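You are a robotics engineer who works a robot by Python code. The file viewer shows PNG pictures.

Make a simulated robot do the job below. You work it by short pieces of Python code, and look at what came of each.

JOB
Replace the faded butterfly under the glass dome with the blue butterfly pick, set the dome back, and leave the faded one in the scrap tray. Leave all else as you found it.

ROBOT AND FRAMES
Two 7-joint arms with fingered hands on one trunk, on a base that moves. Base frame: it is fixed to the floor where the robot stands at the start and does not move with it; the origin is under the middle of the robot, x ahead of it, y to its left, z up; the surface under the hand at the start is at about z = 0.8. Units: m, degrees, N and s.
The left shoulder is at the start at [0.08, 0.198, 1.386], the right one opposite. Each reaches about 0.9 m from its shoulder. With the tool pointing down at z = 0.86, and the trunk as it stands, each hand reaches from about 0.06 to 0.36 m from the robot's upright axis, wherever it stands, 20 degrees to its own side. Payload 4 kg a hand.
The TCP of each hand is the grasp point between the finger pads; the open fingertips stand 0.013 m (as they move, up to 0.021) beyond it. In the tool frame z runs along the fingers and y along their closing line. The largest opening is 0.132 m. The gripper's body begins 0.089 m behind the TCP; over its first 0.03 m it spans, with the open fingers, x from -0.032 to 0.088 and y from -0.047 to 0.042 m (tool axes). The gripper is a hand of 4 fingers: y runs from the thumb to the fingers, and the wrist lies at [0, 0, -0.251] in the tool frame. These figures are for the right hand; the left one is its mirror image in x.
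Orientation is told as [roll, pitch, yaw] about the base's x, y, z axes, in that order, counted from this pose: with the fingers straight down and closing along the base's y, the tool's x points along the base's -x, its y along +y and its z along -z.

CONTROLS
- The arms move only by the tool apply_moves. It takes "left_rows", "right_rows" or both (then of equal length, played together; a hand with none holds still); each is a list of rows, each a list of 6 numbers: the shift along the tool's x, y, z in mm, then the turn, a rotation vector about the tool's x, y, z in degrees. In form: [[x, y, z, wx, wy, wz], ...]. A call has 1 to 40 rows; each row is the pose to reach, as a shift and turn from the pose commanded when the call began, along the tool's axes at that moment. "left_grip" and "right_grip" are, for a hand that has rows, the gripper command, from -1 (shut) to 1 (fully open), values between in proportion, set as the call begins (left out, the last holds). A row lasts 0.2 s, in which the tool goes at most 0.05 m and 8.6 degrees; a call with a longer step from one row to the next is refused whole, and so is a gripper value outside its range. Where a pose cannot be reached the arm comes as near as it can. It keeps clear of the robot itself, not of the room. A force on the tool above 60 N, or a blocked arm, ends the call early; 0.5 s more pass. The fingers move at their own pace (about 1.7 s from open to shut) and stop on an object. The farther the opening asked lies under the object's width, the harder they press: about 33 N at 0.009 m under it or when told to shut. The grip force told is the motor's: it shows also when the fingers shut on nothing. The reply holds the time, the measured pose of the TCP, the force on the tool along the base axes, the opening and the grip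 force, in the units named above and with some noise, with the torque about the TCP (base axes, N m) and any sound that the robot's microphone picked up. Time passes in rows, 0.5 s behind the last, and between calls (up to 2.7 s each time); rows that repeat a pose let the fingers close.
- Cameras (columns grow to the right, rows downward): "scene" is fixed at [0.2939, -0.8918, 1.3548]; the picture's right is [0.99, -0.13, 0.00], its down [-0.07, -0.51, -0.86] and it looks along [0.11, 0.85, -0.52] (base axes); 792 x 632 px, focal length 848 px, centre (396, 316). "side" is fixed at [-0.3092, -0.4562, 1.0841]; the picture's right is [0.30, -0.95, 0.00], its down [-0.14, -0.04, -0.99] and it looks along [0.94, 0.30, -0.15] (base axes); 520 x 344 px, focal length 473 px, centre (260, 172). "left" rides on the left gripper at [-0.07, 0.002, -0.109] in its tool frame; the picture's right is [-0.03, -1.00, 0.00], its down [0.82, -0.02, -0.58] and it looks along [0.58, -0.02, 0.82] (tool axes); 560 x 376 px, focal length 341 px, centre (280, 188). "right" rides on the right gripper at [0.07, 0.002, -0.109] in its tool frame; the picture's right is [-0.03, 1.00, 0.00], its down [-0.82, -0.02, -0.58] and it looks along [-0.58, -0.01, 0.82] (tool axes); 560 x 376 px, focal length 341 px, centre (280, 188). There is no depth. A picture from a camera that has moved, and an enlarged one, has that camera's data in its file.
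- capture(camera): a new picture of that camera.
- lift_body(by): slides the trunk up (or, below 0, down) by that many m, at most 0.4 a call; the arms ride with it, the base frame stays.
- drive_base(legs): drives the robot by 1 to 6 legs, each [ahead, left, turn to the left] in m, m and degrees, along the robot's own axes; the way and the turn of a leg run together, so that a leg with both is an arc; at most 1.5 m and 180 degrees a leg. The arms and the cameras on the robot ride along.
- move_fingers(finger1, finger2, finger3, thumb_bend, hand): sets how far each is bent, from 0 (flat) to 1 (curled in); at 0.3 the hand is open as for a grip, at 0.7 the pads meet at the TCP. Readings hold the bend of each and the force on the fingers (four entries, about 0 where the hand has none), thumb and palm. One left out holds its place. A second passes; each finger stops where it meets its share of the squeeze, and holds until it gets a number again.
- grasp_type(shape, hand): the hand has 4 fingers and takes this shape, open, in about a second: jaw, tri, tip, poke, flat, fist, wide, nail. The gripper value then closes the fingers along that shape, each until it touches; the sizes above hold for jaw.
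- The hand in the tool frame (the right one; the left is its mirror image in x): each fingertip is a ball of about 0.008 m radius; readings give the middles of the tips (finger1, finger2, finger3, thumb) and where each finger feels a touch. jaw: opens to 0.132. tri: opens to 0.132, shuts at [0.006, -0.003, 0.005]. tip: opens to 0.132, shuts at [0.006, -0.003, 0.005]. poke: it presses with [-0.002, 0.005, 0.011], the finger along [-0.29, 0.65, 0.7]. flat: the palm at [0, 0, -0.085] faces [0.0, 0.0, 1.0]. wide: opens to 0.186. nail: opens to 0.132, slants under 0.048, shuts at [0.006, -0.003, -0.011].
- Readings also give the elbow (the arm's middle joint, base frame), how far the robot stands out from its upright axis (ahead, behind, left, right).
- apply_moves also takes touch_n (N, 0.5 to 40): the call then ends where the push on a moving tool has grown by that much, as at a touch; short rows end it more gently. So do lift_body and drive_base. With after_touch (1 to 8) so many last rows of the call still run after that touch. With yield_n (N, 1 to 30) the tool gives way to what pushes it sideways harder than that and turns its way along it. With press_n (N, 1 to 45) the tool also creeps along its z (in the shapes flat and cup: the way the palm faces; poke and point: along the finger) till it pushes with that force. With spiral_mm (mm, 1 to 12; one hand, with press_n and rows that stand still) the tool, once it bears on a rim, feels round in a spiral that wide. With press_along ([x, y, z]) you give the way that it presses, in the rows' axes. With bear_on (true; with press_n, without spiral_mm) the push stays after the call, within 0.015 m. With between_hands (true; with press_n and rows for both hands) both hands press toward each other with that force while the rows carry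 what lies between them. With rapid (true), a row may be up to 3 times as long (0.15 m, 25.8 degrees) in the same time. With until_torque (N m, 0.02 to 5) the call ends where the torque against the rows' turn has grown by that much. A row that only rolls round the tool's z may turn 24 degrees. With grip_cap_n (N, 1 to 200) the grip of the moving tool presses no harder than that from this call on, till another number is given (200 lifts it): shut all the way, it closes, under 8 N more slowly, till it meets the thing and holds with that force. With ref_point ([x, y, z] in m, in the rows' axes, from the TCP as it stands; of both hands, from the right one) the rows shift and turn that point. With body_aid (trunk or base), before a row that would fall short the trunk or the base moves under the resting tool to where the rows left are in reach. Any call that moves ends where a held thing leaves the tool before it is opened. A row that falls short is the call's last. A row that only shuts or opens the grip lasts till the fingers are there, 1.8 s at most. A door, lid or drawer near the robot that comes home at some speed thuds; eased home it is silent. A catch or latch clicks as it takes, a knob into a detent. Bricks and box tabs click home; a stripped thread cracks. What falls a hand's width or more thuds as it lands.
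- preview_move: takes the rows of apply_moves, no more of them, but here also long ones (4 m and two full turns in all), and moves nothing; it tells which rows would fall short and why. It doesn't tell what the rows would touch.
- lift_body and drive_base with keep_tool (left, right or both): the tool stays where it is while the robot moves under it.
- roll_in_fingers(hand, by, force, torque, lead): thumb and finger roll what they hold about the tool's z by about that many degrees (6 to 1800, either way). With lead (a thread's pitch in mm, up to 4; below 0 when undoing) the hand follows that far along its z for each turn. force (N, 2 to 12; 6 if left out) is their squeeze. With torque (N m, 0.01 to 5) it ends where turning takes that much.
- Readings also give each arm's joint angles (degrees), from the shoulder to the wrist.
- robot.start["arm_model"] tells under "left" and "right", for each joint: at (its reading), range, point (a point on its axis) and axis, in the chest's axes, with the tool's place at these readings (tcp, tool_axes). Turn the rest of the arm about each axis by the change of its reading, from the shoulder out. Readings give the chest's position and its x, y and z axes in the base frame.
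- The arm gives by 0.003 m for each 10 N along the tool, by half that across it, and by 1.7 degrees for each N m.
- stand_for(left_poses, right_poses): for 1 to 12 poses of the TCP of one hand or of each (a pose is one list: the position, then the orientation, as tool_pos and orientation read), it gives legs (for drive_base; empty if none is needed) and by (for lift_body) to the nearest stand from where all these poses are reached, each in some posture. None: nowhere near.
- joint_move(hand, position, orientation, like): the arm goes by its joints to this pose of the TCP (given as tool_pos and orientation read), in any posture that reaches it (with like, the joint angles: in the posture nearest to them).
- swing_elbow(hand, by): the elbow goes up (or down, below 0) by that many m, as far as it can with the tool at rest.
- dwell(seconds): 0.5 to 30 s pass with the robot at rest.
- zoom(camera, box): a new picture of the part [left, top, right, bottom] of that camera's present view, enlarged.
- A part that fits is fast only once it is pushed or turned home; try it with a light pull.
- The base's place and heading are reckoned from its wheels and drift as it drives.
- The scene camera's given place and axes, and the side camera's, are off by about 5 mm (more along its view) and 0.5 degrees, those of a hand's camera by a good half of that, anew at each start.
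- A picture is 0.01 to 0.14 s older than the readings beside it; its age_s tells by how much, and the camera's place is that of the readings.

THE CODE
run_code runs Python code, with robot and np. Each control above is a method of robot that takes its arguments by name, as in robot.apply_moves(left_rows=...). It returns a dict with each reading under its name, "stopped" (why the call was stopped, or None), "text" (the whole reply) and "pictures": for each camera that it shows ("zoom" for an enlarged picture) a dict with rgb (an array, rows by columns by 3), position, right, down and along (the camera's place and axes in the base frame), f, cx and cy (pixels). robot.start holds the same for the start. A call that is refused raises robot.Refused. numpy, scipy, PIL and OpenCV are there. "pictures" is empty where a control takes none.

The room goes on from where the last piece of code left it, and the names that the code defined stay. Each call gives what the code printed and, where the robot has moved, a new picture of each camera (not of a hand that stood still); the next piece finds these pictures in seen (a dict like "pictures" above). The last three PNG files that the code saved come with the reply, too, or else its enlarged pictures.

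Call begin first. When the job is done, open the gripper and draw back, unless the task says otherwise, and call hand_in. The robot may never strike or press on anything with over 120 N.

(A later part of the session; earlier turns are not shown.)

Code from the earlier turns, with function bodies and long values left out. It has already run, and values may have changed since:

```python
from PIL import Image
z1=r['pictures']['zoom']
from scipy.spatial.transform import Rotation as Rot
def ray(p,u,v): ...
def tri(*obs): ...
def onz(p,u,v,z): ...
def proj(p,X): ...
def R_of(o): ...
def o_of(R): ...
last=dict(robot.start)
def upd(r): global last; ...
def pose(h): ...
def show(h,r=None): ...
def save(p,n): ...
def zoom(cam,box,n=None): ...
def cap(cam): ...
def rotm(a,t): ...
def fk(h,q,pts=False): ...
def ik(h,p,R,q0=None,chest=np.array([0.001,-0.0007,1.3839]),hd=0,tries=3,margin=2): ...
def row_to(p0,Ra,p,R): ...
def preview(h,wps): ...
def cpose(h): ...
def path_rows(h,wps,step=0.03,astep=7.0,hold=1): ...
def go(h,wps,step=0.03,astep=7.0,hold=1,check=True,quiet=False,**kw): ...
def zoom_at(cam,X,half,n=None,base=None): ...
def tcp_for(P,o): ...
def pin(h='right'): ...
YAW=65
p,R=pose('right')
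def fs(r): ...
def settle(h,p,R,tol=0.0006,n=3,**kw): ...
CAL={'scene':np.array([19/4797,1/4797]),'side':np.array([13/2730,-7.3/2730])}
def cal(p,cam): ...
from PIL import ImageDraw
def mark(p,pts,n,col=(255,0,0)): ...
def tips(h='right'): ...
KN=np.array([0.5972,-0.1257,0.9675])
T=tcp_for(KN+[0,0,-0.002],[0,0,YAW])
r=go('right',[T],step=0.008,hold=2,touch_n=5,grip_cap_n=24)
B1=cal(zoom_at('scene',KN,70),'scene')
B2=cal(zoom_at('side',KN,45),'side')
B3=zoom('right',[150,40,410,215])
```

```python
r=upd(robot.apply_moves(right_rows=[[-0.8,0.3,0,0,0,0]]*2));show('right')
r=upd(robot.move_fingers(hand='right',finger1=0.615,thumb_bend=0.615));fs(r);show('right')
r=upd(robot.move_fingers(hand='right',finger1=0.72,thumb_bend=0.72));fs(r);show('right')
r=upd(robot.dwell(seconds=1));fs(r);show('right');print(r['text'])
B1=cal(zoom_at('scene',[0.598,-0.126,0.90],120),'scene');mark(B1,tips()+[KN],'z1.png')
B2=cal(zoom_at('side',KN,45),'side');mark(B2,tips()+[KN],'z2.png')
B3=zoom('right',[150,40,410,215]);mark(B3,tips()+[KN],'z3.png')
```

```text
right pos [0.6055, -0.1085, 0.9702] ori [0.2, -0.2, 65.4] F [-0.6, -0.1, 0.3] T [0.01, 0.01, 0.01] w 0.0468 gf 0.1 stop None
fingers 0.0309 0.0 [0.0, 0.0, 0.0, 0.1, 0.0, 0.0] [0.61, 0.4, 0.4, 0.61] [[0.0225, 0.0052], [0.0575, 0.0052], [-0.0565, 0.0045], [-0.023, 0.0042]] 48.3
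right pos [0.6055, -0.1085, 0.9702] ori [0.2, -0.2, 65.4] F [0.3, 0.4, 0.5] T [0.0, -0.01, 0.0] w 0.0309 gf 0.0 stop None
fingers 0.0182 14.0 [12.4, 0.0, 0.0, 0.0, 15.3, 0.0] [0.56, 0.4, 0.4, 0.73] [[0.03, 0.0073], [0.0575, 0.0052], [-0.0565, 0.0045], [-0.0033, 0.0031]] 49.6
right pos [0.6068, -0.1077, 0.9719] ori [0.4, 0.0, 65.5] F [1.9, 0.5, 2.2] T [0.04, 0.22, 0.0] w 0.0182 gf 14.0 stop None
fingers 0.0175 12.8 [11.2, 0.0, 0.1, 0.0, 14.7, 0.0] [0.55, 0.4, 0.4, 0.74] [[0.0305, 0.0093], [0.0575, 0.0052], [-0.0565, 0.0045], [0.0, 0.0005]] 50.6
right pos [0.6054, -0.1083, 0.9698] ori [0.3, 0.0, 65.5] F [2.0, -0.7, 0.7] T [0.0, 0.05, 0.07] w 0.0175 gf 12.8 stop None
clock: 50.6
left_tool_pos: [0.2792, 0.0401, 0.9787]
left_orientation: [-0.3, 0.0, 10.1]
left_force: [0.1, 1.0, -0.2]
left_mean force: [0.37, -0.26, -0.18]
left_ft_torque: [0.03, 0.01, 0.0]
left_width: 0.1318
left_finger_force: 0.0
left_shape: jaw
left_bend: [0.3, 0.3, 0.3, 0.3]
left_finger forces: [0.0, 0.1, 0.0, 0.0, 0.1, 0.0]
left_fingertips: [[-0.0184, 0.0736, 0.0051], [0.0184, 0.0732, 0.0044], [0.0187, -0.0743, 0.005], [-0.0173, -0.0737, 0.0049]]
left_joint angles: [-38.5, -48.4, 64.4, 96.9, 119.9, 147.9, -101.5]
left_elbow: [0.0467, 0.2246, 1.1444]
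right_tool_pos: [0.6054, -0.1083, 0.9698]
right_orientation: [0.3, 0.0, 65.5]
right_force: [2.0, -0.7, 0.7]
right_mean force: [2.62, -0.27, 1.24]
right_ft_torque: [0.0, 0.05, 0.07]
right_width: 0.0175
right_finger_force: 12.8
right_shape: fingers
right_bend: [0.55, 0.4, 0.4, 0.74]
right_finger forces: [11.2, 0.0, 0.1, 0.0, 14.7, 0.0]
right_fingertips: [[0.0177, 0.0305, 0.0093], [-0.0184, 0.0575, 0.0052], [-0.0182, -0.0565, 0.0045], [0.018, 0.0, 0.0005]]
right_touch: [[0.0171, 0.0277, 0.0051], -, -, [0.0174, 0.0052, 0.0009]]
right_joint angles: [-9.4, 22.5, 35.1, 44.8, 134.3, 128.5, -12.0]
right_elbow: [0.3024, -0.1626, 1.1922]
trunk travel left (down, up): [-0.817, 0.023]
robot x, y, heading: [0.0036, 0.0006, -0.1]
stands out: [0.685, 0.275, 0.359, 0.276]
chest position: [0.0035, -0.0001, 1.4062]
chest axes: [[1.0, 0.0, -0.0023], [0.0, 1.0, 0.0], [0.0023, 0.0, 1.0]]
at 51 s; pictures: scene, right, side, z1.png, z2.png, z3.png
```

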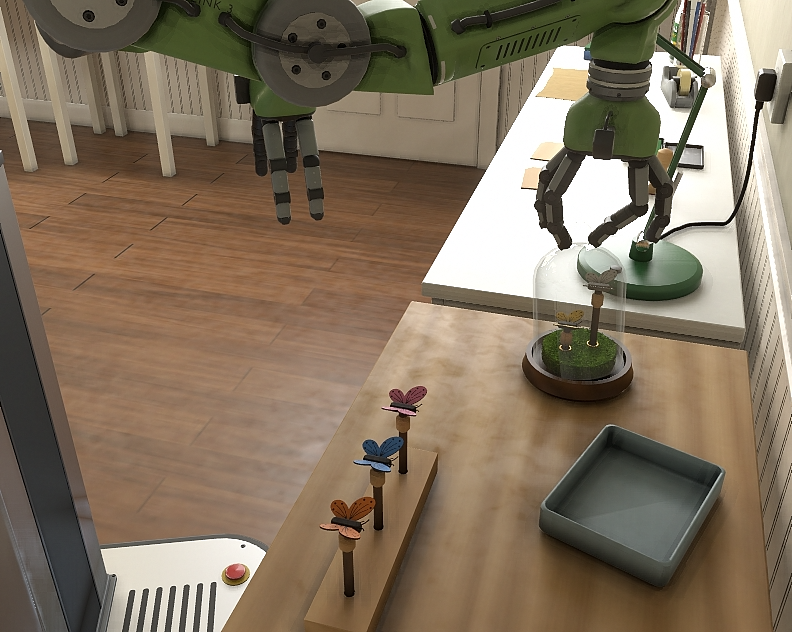

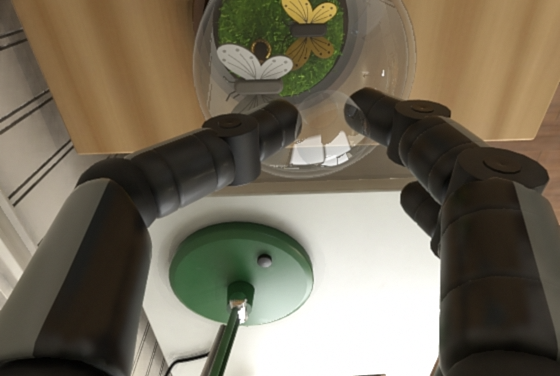

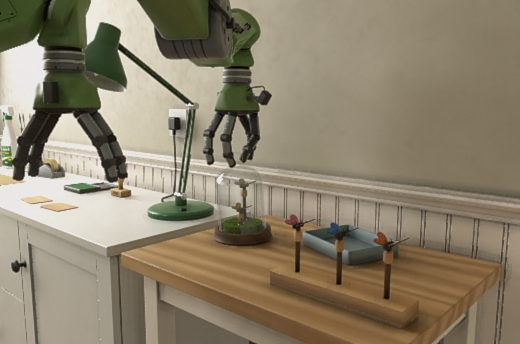

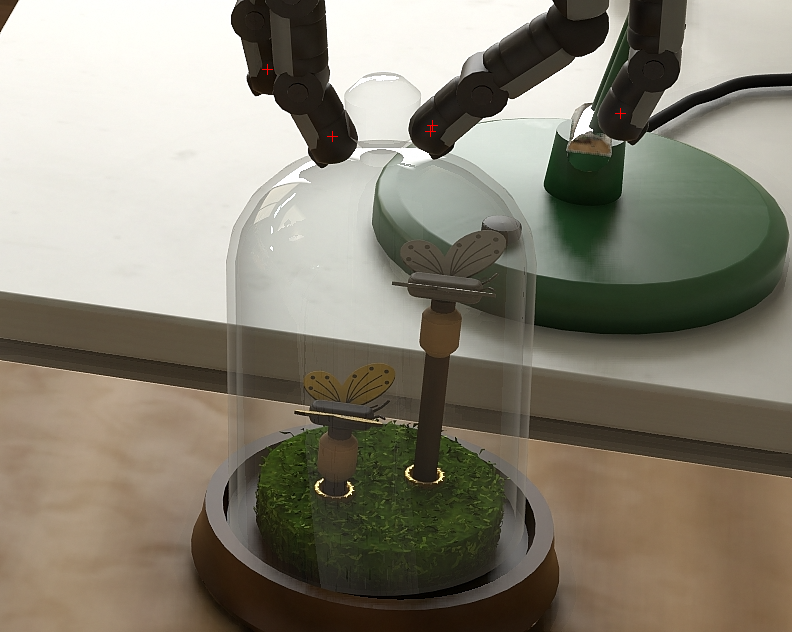

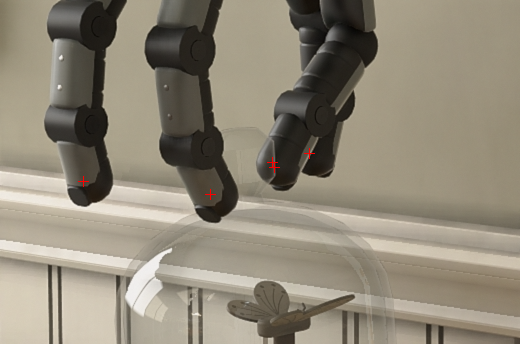

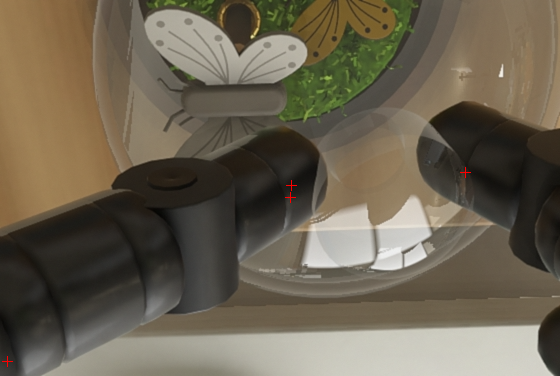

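```python
print((375.5-B1['cx']+CAL['scene'][0]*B1['f'])/B1['f'],(359.5-z1['cx'])/z1['f'])
rows=[[0,-1.3*i,0,0,0,0] for i in range(1,11)];rows+=[rows[-1]]*3
r=upd(robot.apply_moves(right_rows=rows));show('right');fs(r);print(r.get('right_mean force'),r.get('right_touch'))
B1=cal(zoom_at('scene',[0.598,-0.126,0.89],130),'scene');mark(B1,tips()+[KN],'z1.png')
B2=cal(zoom_at('side',[0.598,-0.126,0.89],80),'side');mark(B2,tips()+[KN],'z2.png')
B3=zoom('right',[150,0,450,202]);mark(B3,tips()+[KN],'z3.png')
```

```text
0.21437249857061177 0.215136022689107
right pos [0.617, -0.1165, 0.9695] ori [0.6, -0.2, 65.4] F [-1.9, 0.2, -1.4] T [0.12, 0.2, 0.02] w 0.0175 gf 13.7 stop None
fingers 0.0175 13.7 [15.9, 0.0, 0.0, 0.0, 11.6, 0.0] [0.54, 0.4, 0.4, 0.76] [[0.0329, 0.009], [0.0575, 0.0052], [-0.0565, 0.0045], [0.0019, -0.0003]] 53.2
[-1.67, 0.79, -1.49] [[0.0173, 0.0311, 0.0093], None, None, [0.0176, 0.0067, -0.0002]]
at 53 s; pictures: scene, right, side, z1.png, z2.png, z3.png
```

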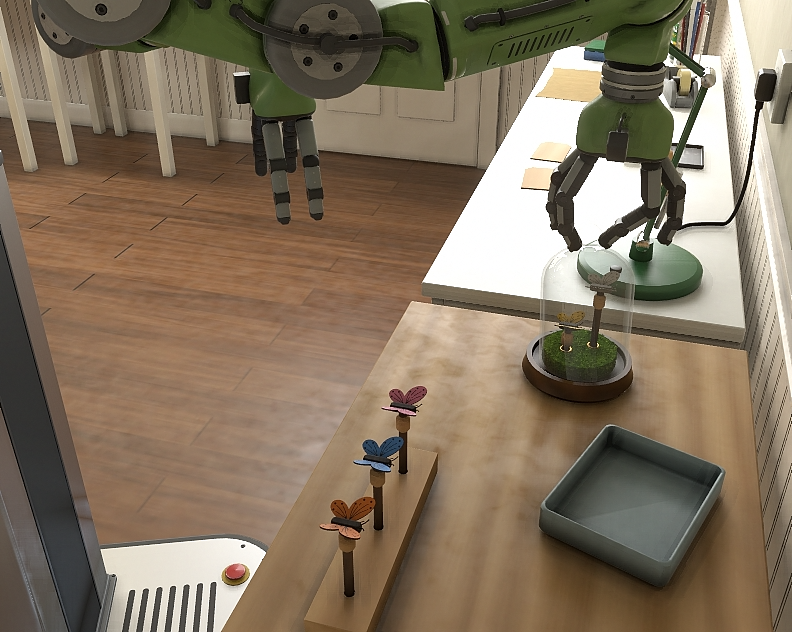

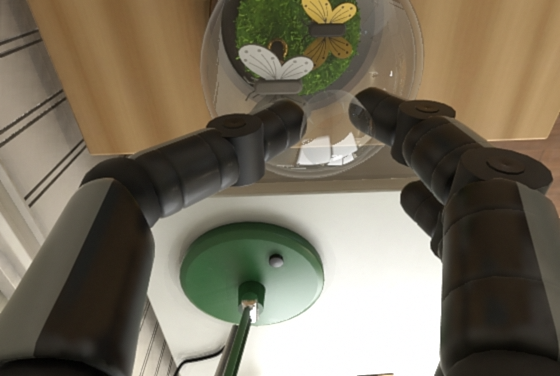

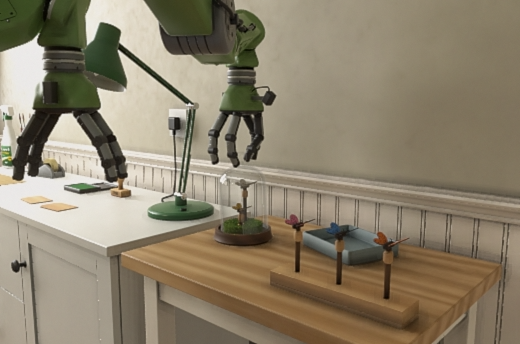

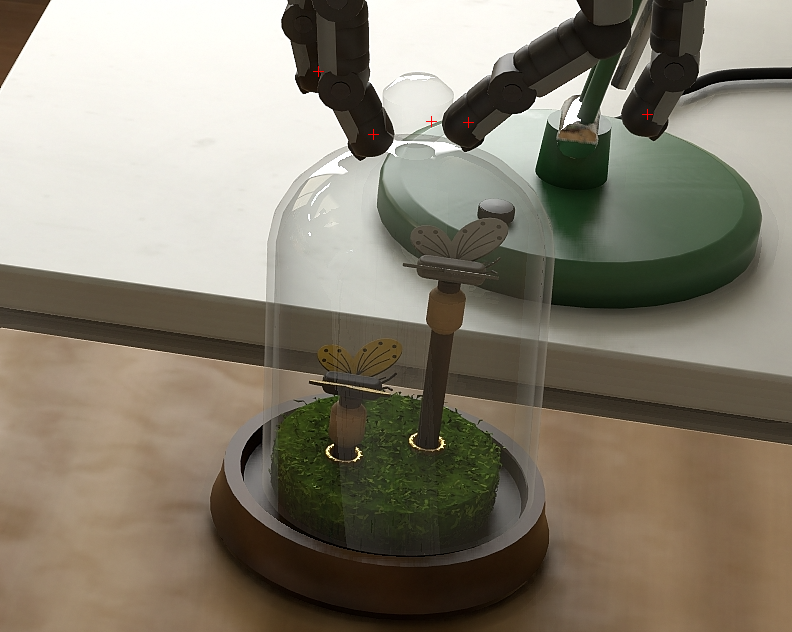

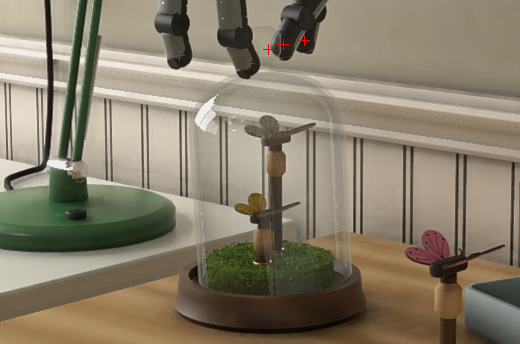

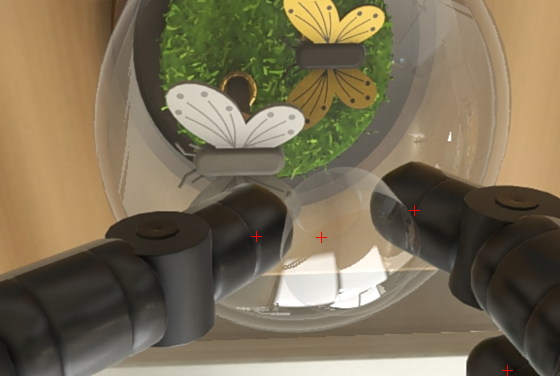

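```python
rows=[[0,-3*s,0,-4.2*s,0,0] for s in np.linspace(0.125,1,8)];rows+=[rows[-1]]*3
r=upd(robot.apply_moves(right_rows=[[float(x) for x in a] for a in rows],ref_point=[0.018,0.017,0.0]));show('right');fs(r);print(r.get('right_mean force'),r.get('right_touch'))
B1=cal(zoom_at('scene',[0.598,-0.126,0.89],130),'scene');mark(B1,tips()+[KN],'z1.png')
B2=cal(zoom_at('side',[0.598,-0.126,0.89],80),'side');mark(B2,tips()+[KN],'z2.png')
```

```text
right pos [0.6212, -0.1168, 0.9691] ori [4.4, -0.1, 65.2] F [-0.7, 0.0, -0.7] T [0.04, 0.01, -0.01] w 0.0172 gf 12.8 stop None
fingers 0.0172 12.8 [12.2, 0.0, 0.0, 0.0, 12.9, 0.0] [0.54, 0.4, 0.4, 0.77] [[0.0329, 0.009], [0.0575, 0.0052], [-0.0565, 0.0045], [0.0026, -0.0001]] 55.5
[-0.66, 0.06, -1.67] [[0.0166, 0.0311, 0.0057], None, None, [0.0167, 0.0078, -0.0001]]
at 56 s; pictures: scene, right, side, z1.png, z2.png
```

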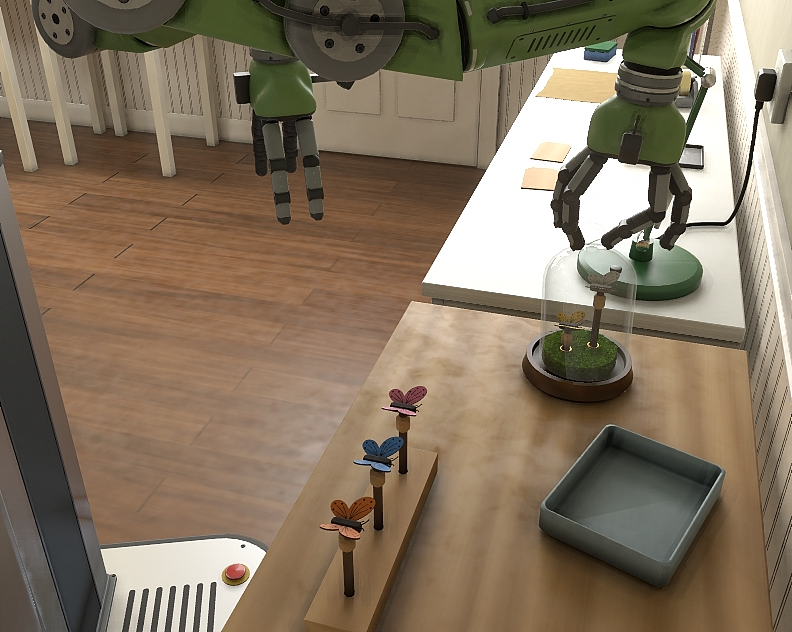

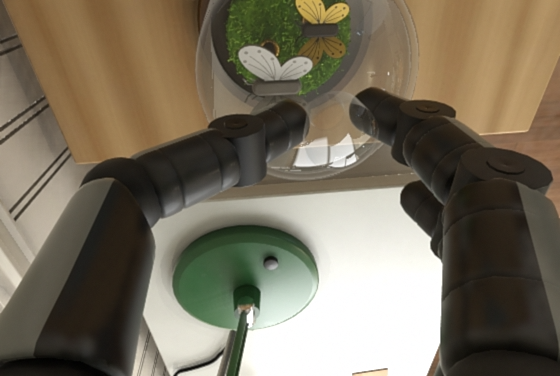

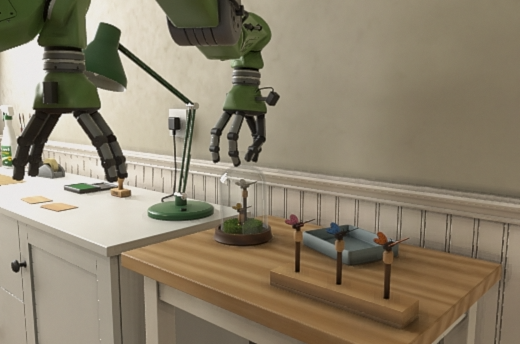

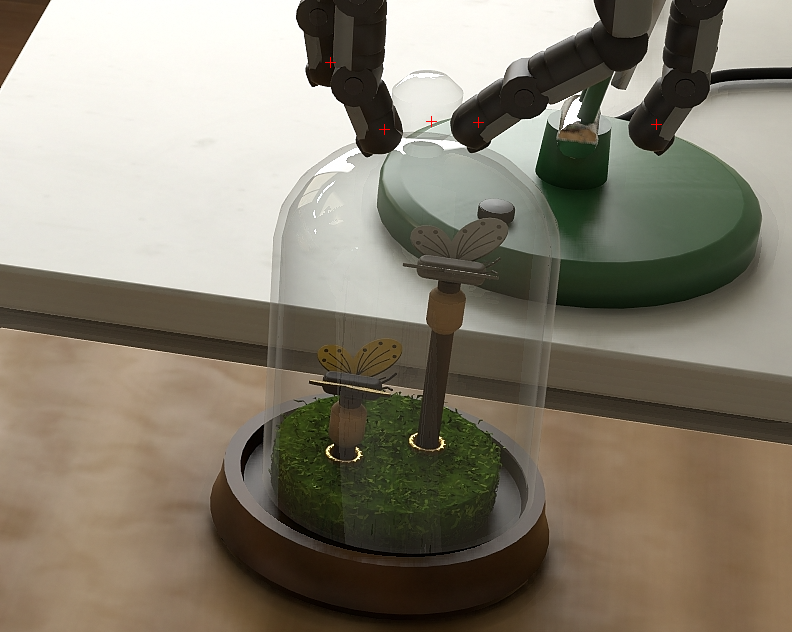

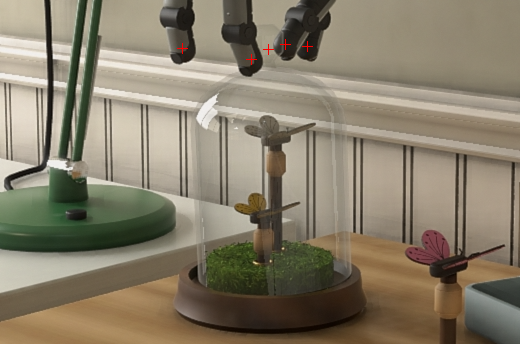

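```python
rows=[[0,0,0,-3.0*s,0,0] for s in np.linspace(0.125,1,6)];rows+=[rows[-1]]*4
r=upd(robot.apply_moves(right_rows=[[float(x) for x in a] for a in rows],ref_point=[0.018,0.017,0.0]));show('right');fs(r);print(r.get('right_mean force'),r.get('right_touch'))
B1=cal(zoom_at('scene',[0.598,-0.126,0.89],130),'scene');mark(B1,tips()+[KN],'z1.png')
B2=cal(zoom_at('side',[0.598,-0.126,0.89],80),'side');mark(B2,tips()+[KN],'z2.png')
B3=cal(zoom_at('scene',[0.598,-0.126,0.825],66),'scene');mark(B3,[],'z3.png')
```

```text
right pos [0.6189, -0.1166, 0.9685] ori [7.2, -0.2, 65.0] F [-0.5, -0.3, -2.2] T [0.04, 0.0, 0.01] w 0.0171 gf 12.9 stop None
fingers 0.0171 12.9 [13.2, 0.1, 0.0, 0.0, 13.2, 0.1] [0.53, 0.4, 0.4, 0.77] [[0.0346, 0.0096], [0.0575, 0.0052], [-0.0565, 0.0045], [0.0022, -0.0014]] 58.2
[-0.22, -0.06, -1.31] [[0.0179, 0.0298, 0.0055], None, None, [0.0174, 0.0081, -0.0006]]
at 58 s; pictures: scene, side, z1.png, z2.png, z3.png
```

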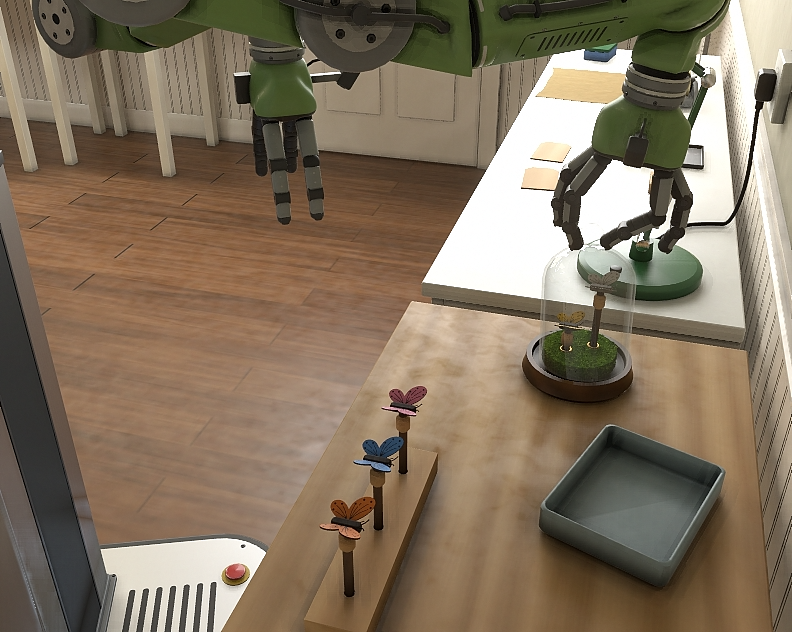

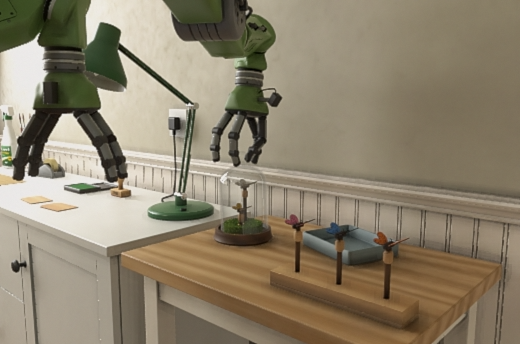

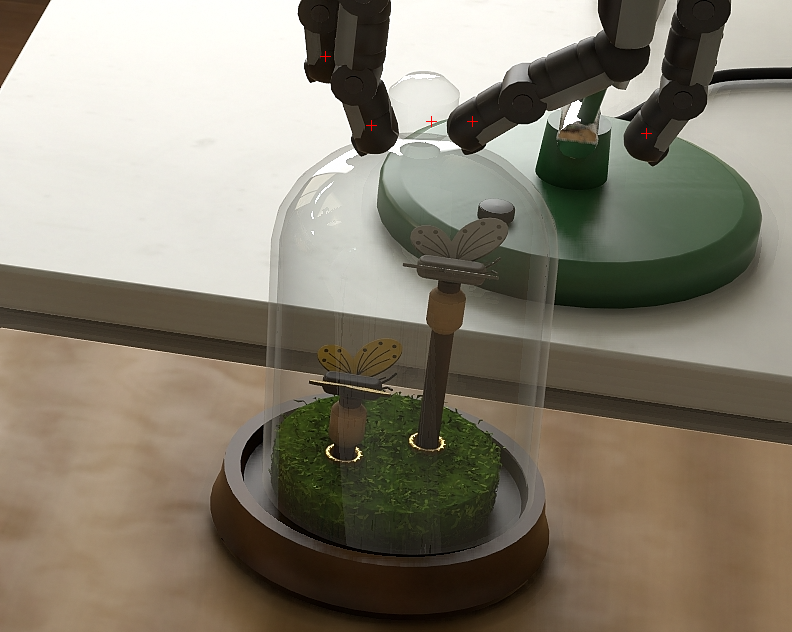

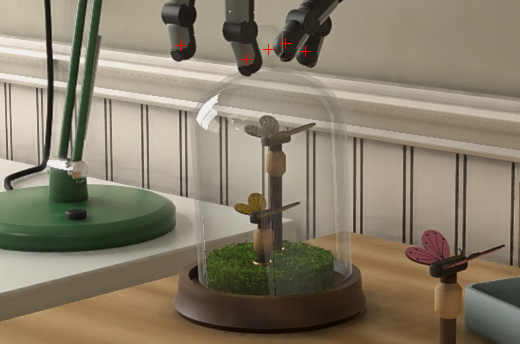

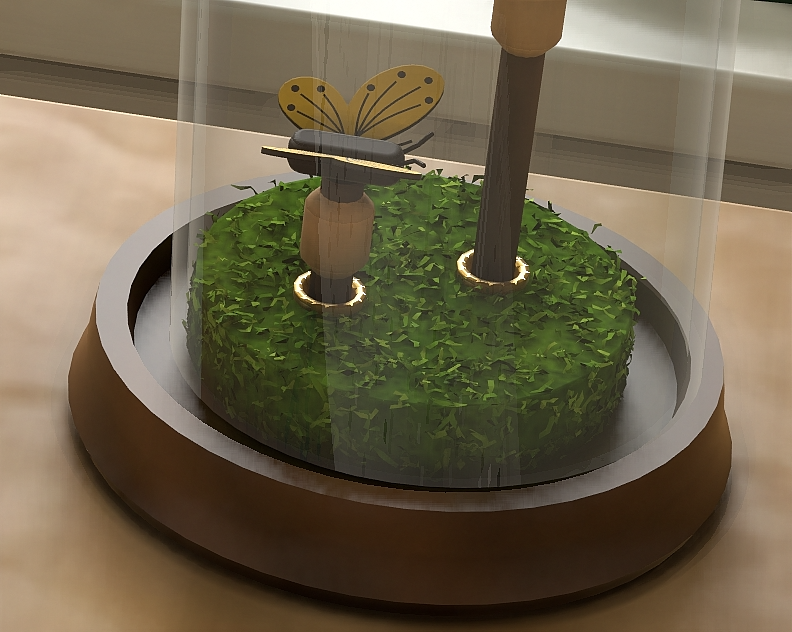

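```python
rows=[[0,3*s,0,-2.5*s,0,0] for s in np.linspace(0.125,1,6)];rows+=[rows[-1]]*4
r=upd(robot.apply_moves(right_rows=[[float(x) for x in a] for a in rows],ref_point=[0.018,0.017,0.0]));show('right');fs(r);print(r.get('right_mean force'),r.get('right_touch'))
B1=cal(zoom_at('scene',[0.598,-0.126,0.89],130),'scene');mark(B1,tips()+[KN],'z1.png')
B2=cal(zoom_at('side',[0.598,-0.126,0.89],80),'side');mark(B2,tips()+[KN],'z2.png')
B3=cal(zoom_at('scene',[0.598,-0.126,0.825],66),'scene');mark(B3,[],'z3.png')
```

```text
right pos [0.6155, -0.1146, 0.9684] ori [9.7, -0.1, 65.0] F [0.7, -0.1, -2.7] T [0.0, -0.02, 0.01] w 0.0171 gf 13.7 stop None
fingers 0.0171 13.7 [13.6, 0.0, 0.1, 0.0, 13.4, 0.1] [0.53, 0.4, 0.4, 0.77] [[0.0346, 0.0096], [0.0575, 0.0052], [-0.0565, 0.0045], [0.0043, -0.0007]] 60.3
[-0.03, -0.31, -2.58] [[0.0169, 0.03, 0.0059], None, None, [0.0172, 0.0088, -0.0001]]
at 60 s; pictures: scene, side, z1.png, z2.png, z3.png
```

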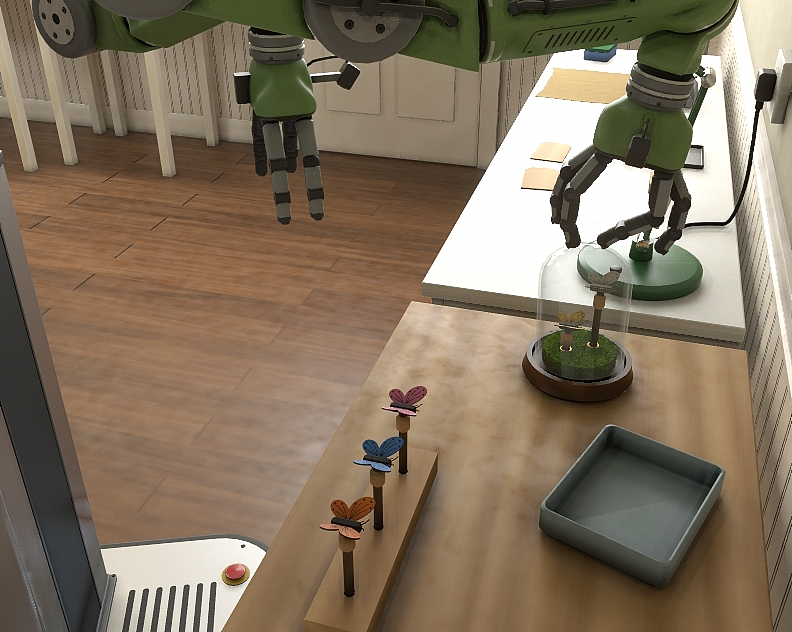

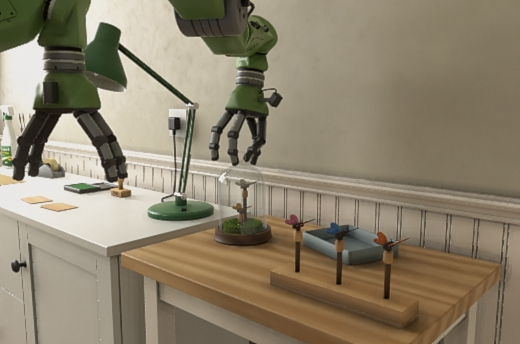

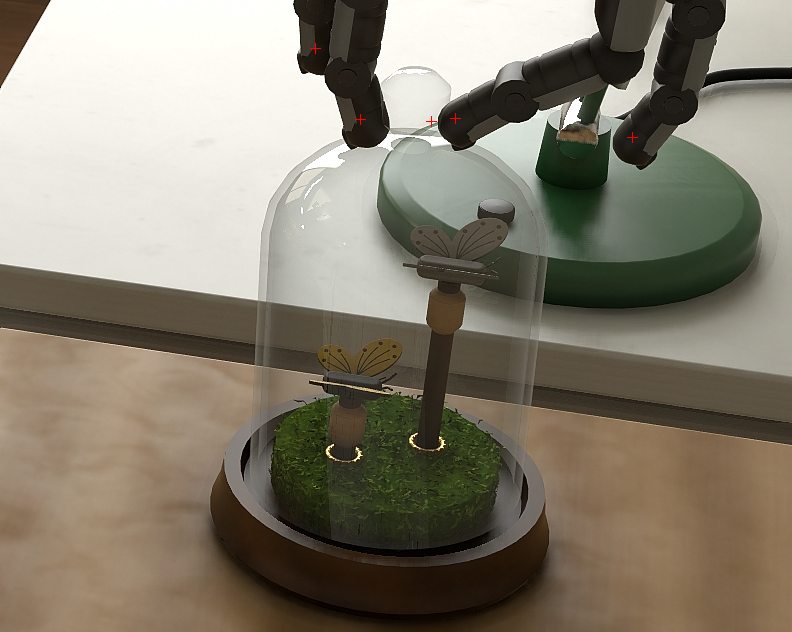

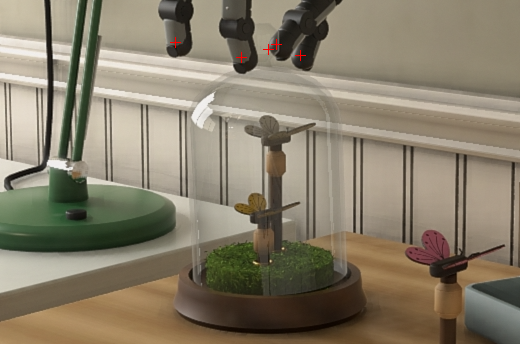

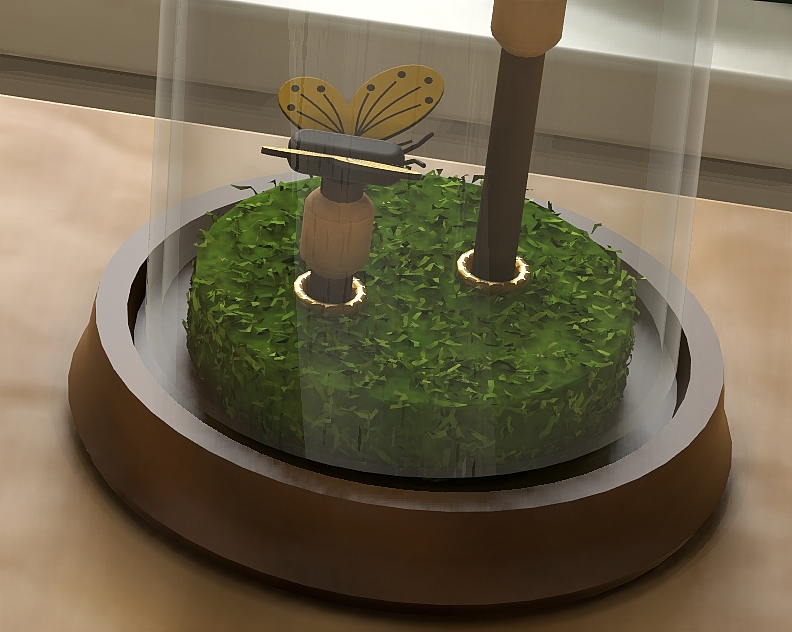

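```python
rows=[[0,-4.5*s,0,-2.0*s,0,0] for s in np.linspace(0.125,1,6)];rows+=[rows[-1]]*4
r=upd(robot.apply_moves(right_rows=[[float(x) for x in a] for a in rows],ref_point=[0.018,0.019,0.0]));show('right');fs(r);print(r.get('right_mean force'))
def wmove(h,d,n=5,hold=3,**kw):
    p,R=pose(h);v=R.T@np.array(d,float)*1000
    rows=[[float(x) for x in v*(i/n)]+[0,0,0] for i in range(1,n+1)];rows+=[rows[-1]]*hold
    r=upd(robot.apply_moves(**{h+'_rows':rows},**kw));show(h);print('   mean',r.get(h+'_mean force'));return r
B3=cal(zoom_at('scene',[0.598,-0.126,0.89],130),'scene');mark(B3,[],'z3.png')
for i in range(5):
    r=wmove('right',[0,0,-0.002],n=2,hold=4)
    if r['right_mean force'][2]>-0.7:break
fs(r)
B1=cal(zoom_at('scene',[0.598,-0.126,0.89],130),'scene');mark(B1,tips()+[KN],'z1.png')
B2=cal(zoom_at('side',[0.598,-0.126,0.89],80),'side');mark(B2,tips()+[KN],'z2.png')
```

```text
right pos [0.6215, -0.1179, 0.9646] ori [12.1, -0.3, 65.1] F [-0.5, 0.7, -2.8] T [0.01, -0.05, -0.01] w 0.017 gf 13.6 stop None
fingers 0.017 13.6 [13.7, 0.1, 0.0, 0.0, 13.5, 0.0] [0.53, 0.4, 0.4, 0.77] [[0.0346, 0.0096], [0.0575, 0.0052], [-0.0565, 0.0045], [0.0043, -0.0007]] 62.4
[0.48, 0.24, -2.33]
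right pos [0.6211, -0.1174, 0.9649] ori [12.0, -0.3, 65.1] F [0.2, -0.2, -2.8] T [0.03, -0.06, 0.0] w 0.017 gf 13.8 stop None
   mean [-0.03, 0.27, -2.54]
right pos [0.621, -0.1166, 0.9629] ori [12.0, -0.3, 65.1] F [-0.4, -0.1, -2.6] T [0.02, -0.04, 0.04] w 0.017 gf 13.2 stop None
   mean [-0.13, 0.0, -2.27]
right pos [0.6216, -0.118, 0.9617] ori [12.2, -0.3, 65.1] F [-0.3, -1.8, 1.2] T [-0.01, 0.05, 0.02] w 0.0169 gf 13.8 stop None
   mean [0.45, -0.92, 1.1]
fingers 0.0169 13.8 [13.1, 0.1, 0.0, 0.0, 14.4, 0.1] [0.53, 0.4, 0.4, 0.77] [[0.0346, 0.0096], [0.0575, 0.0052], [-0.0565, 0.0045], [0.0041, -0.0021]] 66.3
at 66 s; pictures: scene, right, side, z3.png, z1.png, z2.png
```

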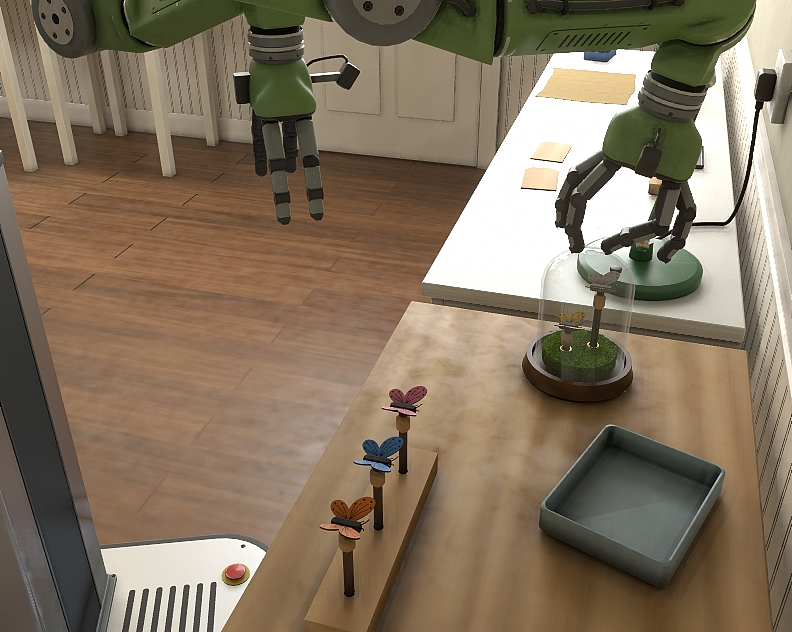

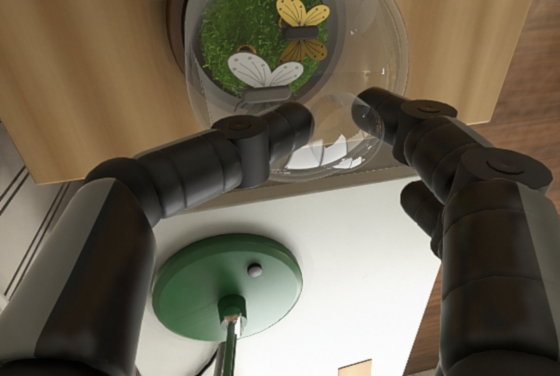

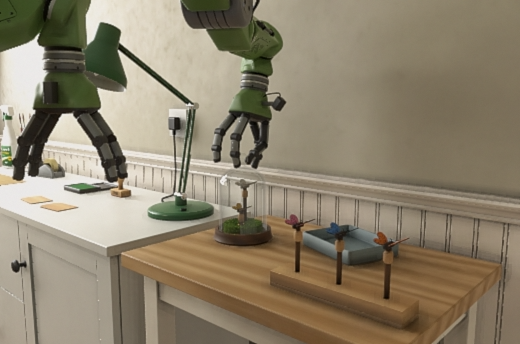

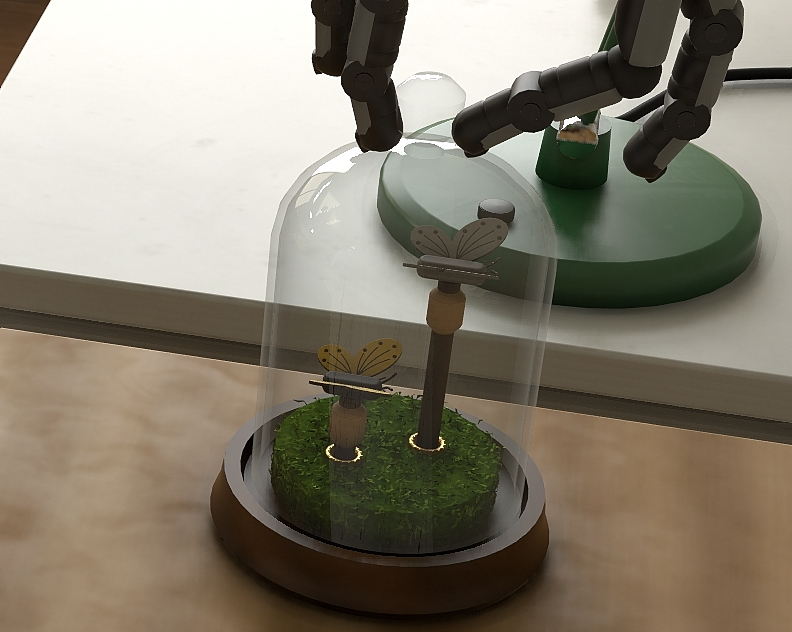

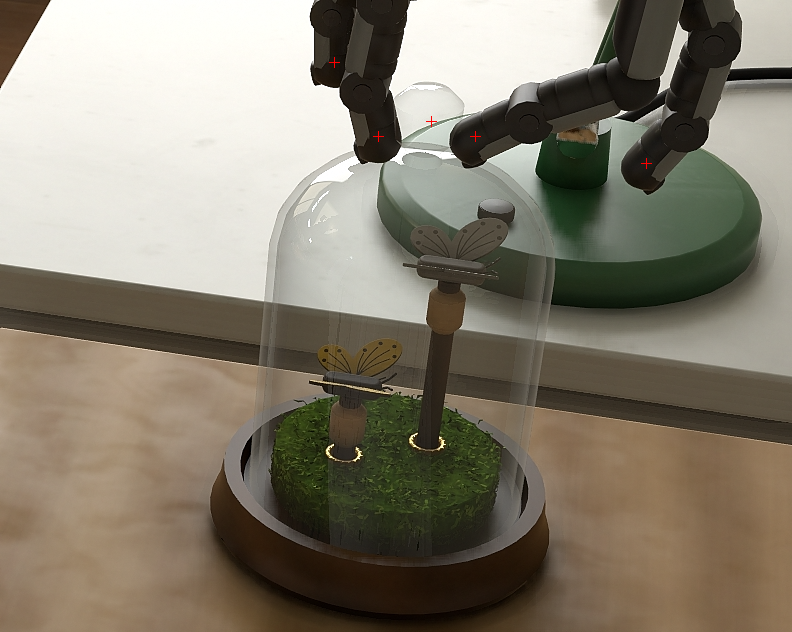

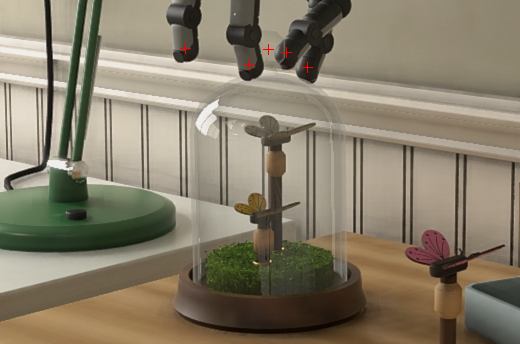

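```python
r=upd(robot.move_fingers(hand='right',finger1=0.47,thumb_bend=0.66));fs(r);show('right')
r=upd(robot.dwell(seconds=0.5));fs(r);show('right')
if max(r['right_finger forces'])<1 and r['right_width']>0.03:
    r=wmove('right',[0,0,0.04],n=6,hold=1,touch_n=2)
    r=go('right',[tcp_for(KN+[0,0,0.045],[0,0,YAW])],step=0.01,hold=3,right_grip=-0.3);fs(r)
B1=cal(zoom_at('scene',[0.598,-0.126,0.89],130),'scene');mark(B1,tips()+[KN],'z1.png')
B2=cal(zoom_at('side',KN,45),'side');mark(B2,tips()+[KN],'z2.png')
B3=cal(zoom_at('scene',KN,70),'scene');mark(B3,tips()+[KN],'z3.png')
```

```text
fingers 0.0467 0.0 [0.1, 0.1, 0.0, 0.0, 0.0, 0.1] [0.46, 0.4, 0.4, 0.66] [[0.0474, 0.0054], [0.0575, 0.0052], [-0.0565, 0.0045], [-0.015, 0.0049]] 67.6
right pos [0.6208, -0.1167, 0.9603] ori [12.1, -0.3, 65.1] F [0.8, -0.3, 0.6] T [0.01, 0.02, -0.04] w 0.0467 gf 0.0 stop None
fingers 0.0459 0.0 [0.0, 0.0, 0.0, 0.0, 0.0, 0.0] [0.47, 0.4, 0.4, 0.66] [[0.0456, 0.0051], [0.0575, 0.0052], [-0.0565, 0.0045], [-0.015, 0.0049]] 68.1
right pos [0.6209, -0.1167, 0.9604] ori [12.1, -0.3, 65.1] F [-0.3, 0.1, 0.4] T [0.0, -0.02, 0.0] w 0.0459 gf 0.0 stop None
right pos [0.6196, -0.1171, 1.0002] ori [12.1, -0.3, 65.1] F [0.4, 0.5, -1.0] T [-0.03, -0.02, 0.0] w 0.0459 gf 0.1 stop None
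   mean None
right pos [0.6071, -0.1083, 1.0175] ori [0.0, 0.1, 65.0] F [-0.1, -0.1, -0.1] T [-0.02, -0.02, -0.01] w 0.0458 gf 0.1 stop None
   err mm [2.3 1.1 0. ] deg 0.1 sound None
tip 0.0458 0.1 [0.0, 0.0, 0.0, 0.0, 0.1, 0.1] [0.56, 0.56, 0.56, 0.56] [[0.0312, 0.0044], [0.0306, 0.0048], [-0.0316, 0.0053], [-0.0312, 0.0061]] 72.3
at 72 s; pictures: scene, right, side, z1.png, z2.png, z3.png
```

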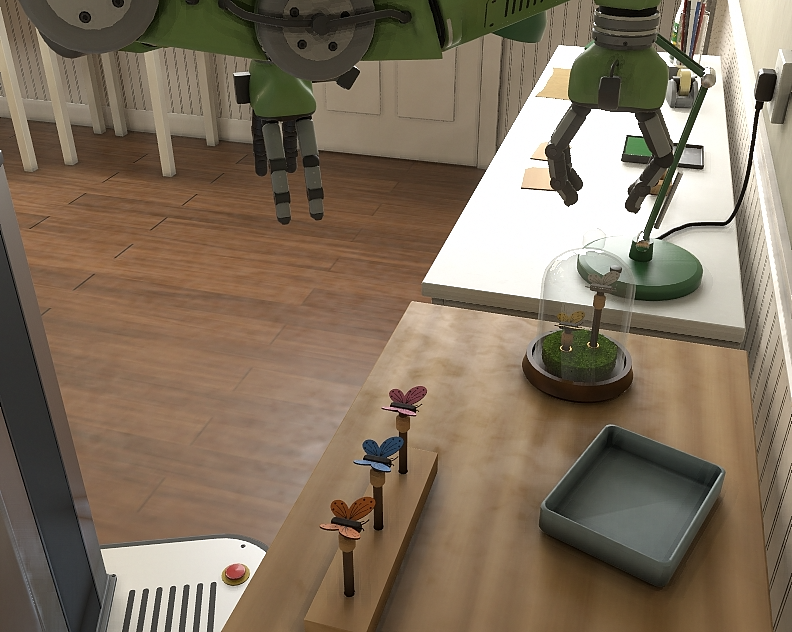

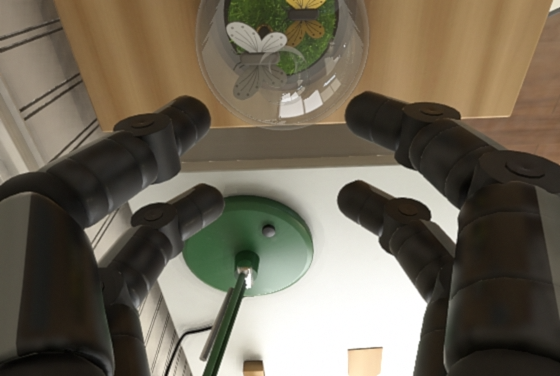

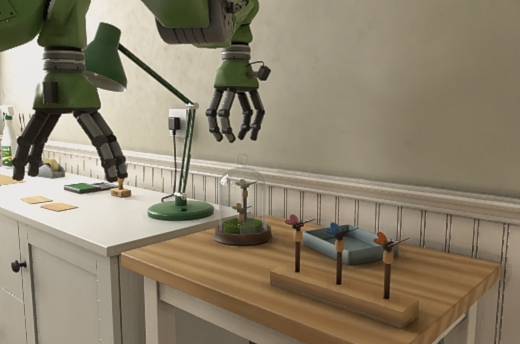

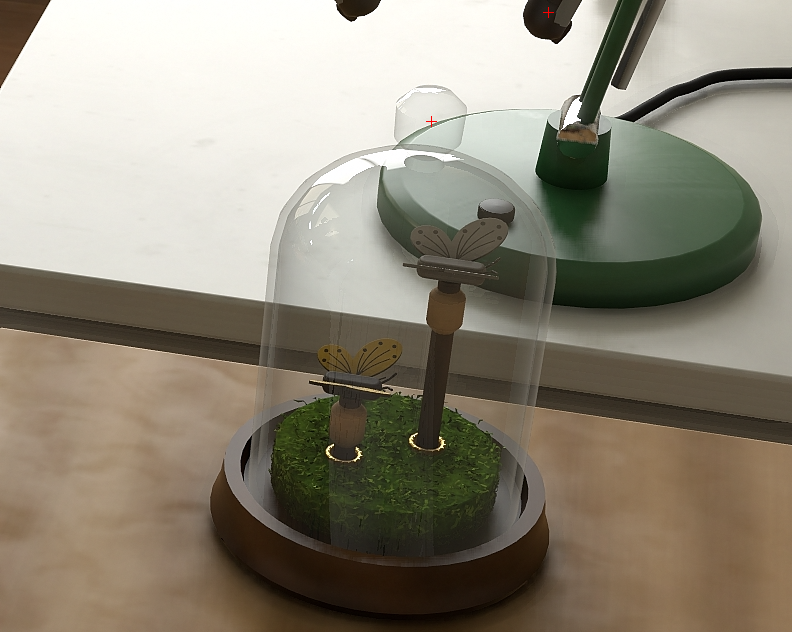

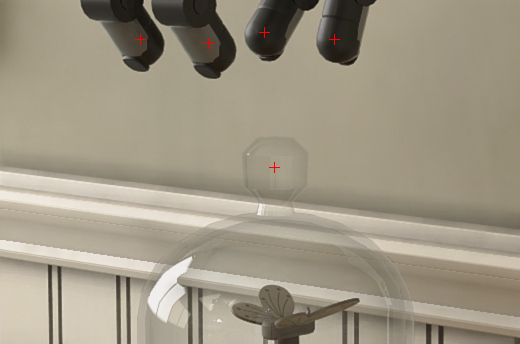

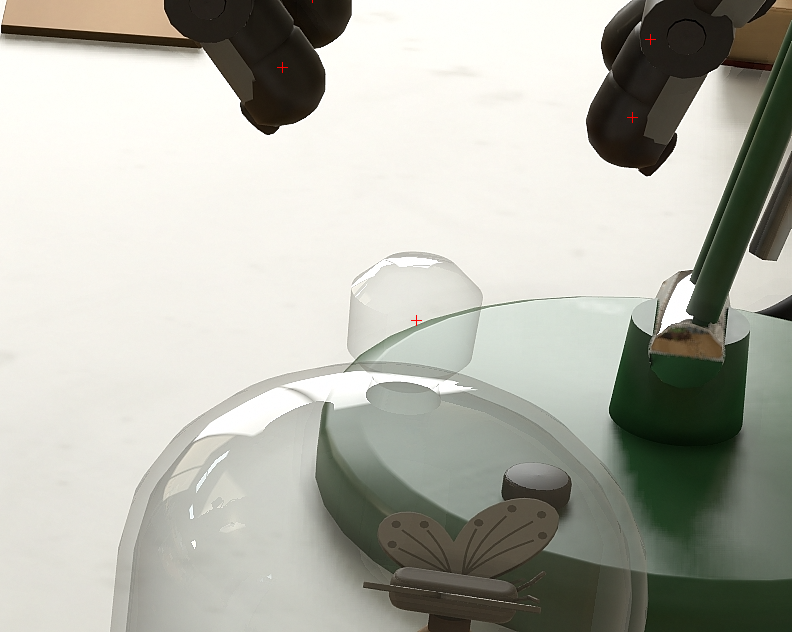

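```python
KN=np.array([0.5968,-0.1260,0.9675])
T=tcp_for(KN+[0,0,-0.004],[0,0,YAW])
r=go('right',[T],step=0.008,hold=2,touch_n=3,grip_cap_n=20)
settle('right',*T)
def grip(g,n=4,**kw):
    r=upd(robot.apply_moves(right_rows=[[0]*6]*n,right_grip=g,**kw));fs(r);print('    pos',r['right_tool_pos'],'meanF',r.get('right_mean force'),r.get('right_touch'),r['stopped']);return r
for g in (-0.55,-0.66,-0.74):
    r=grip(g)
    t=r['right_fingertips']
    if abs(t[0][1]+t[3][1])>0.006: print('asym');break
B1=cal(zoom_at('scene',[0.598,-0.126,0.89],130),'scene');mark(B1,tips()+[KN],'z1.png')
B2=cal(zoom_at('side',KN,45),'side');mark(B2,tips()+[KN],'z2.png')
B3=cal(zoom_at('scene',KN,70),'scene');mark(B3,tips()+[KN],'z3.png')
```

```text
right pos [0.6033, -0.1095, 0.9693] ori [0.0, 0.1, 65.0] F [-0.3, -0.7, -0.1] T [0.02, -0.01, -0.02] w 0.0458 gf 0.1 stop None
   err mm [-1.1  0.2  0.8] deg 0.1 sound None
settled err [ 1.5  0.1 -1.6] [-0.09  0.04  0.  ]
tip 0.0291 0.1 [0.1, 0.0, 0.0, 0.1, 0.0, 0.2] [0.6, 0.61, 0.61, 0.61] [[0.0239, 0.0061], [0.0219, 0.0049], [-0.0223, 0.0049], [-0.0233, 0.0059]] 78.4
    pos [0.6059, -0.1097, 0.967] meanF [-0.17, 0.02, 0.08] None None
tip 0.02 0.9 [1.6, 0.1, 0.0, 0.1, 1.2, 0.1] [0.63, 0.65, 0.65, 0.64] [[0.0187, 0.0044], [0.0158, 0.0052], [-0.0159, 0.0052], [-0.0164, 0.0052]] 80.1
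    pos [0.6059, -0.1095, 0.9673] meanF [-0.28, 0.16, 0.39] [[0.0182, 0.0124, 0.005], None, None, [0.0186, -0.0094, 0.0048]] None
tip 0.0178 2.3 [3.6, 0.0, 0.0, 0.0, 3.7, 0.0] [0.64, 0.69, 0.69, 0.64] [[0.018, 0.0043], [0.0111, 0.003], [-0.0106, 0.0024], [-0.0164, 0.0052]] 81.6
    pos [0.6057, -0.1096, 0.9673] meanF [-0.25, -0.09, 0.31] [[0.0168, 0.0134, 0.0053], None, None, [0.0184, -0.0111, 0.0045]] None
at 82 s; pictures: scene, right, side, z1.png, z2.png, z3.png
```

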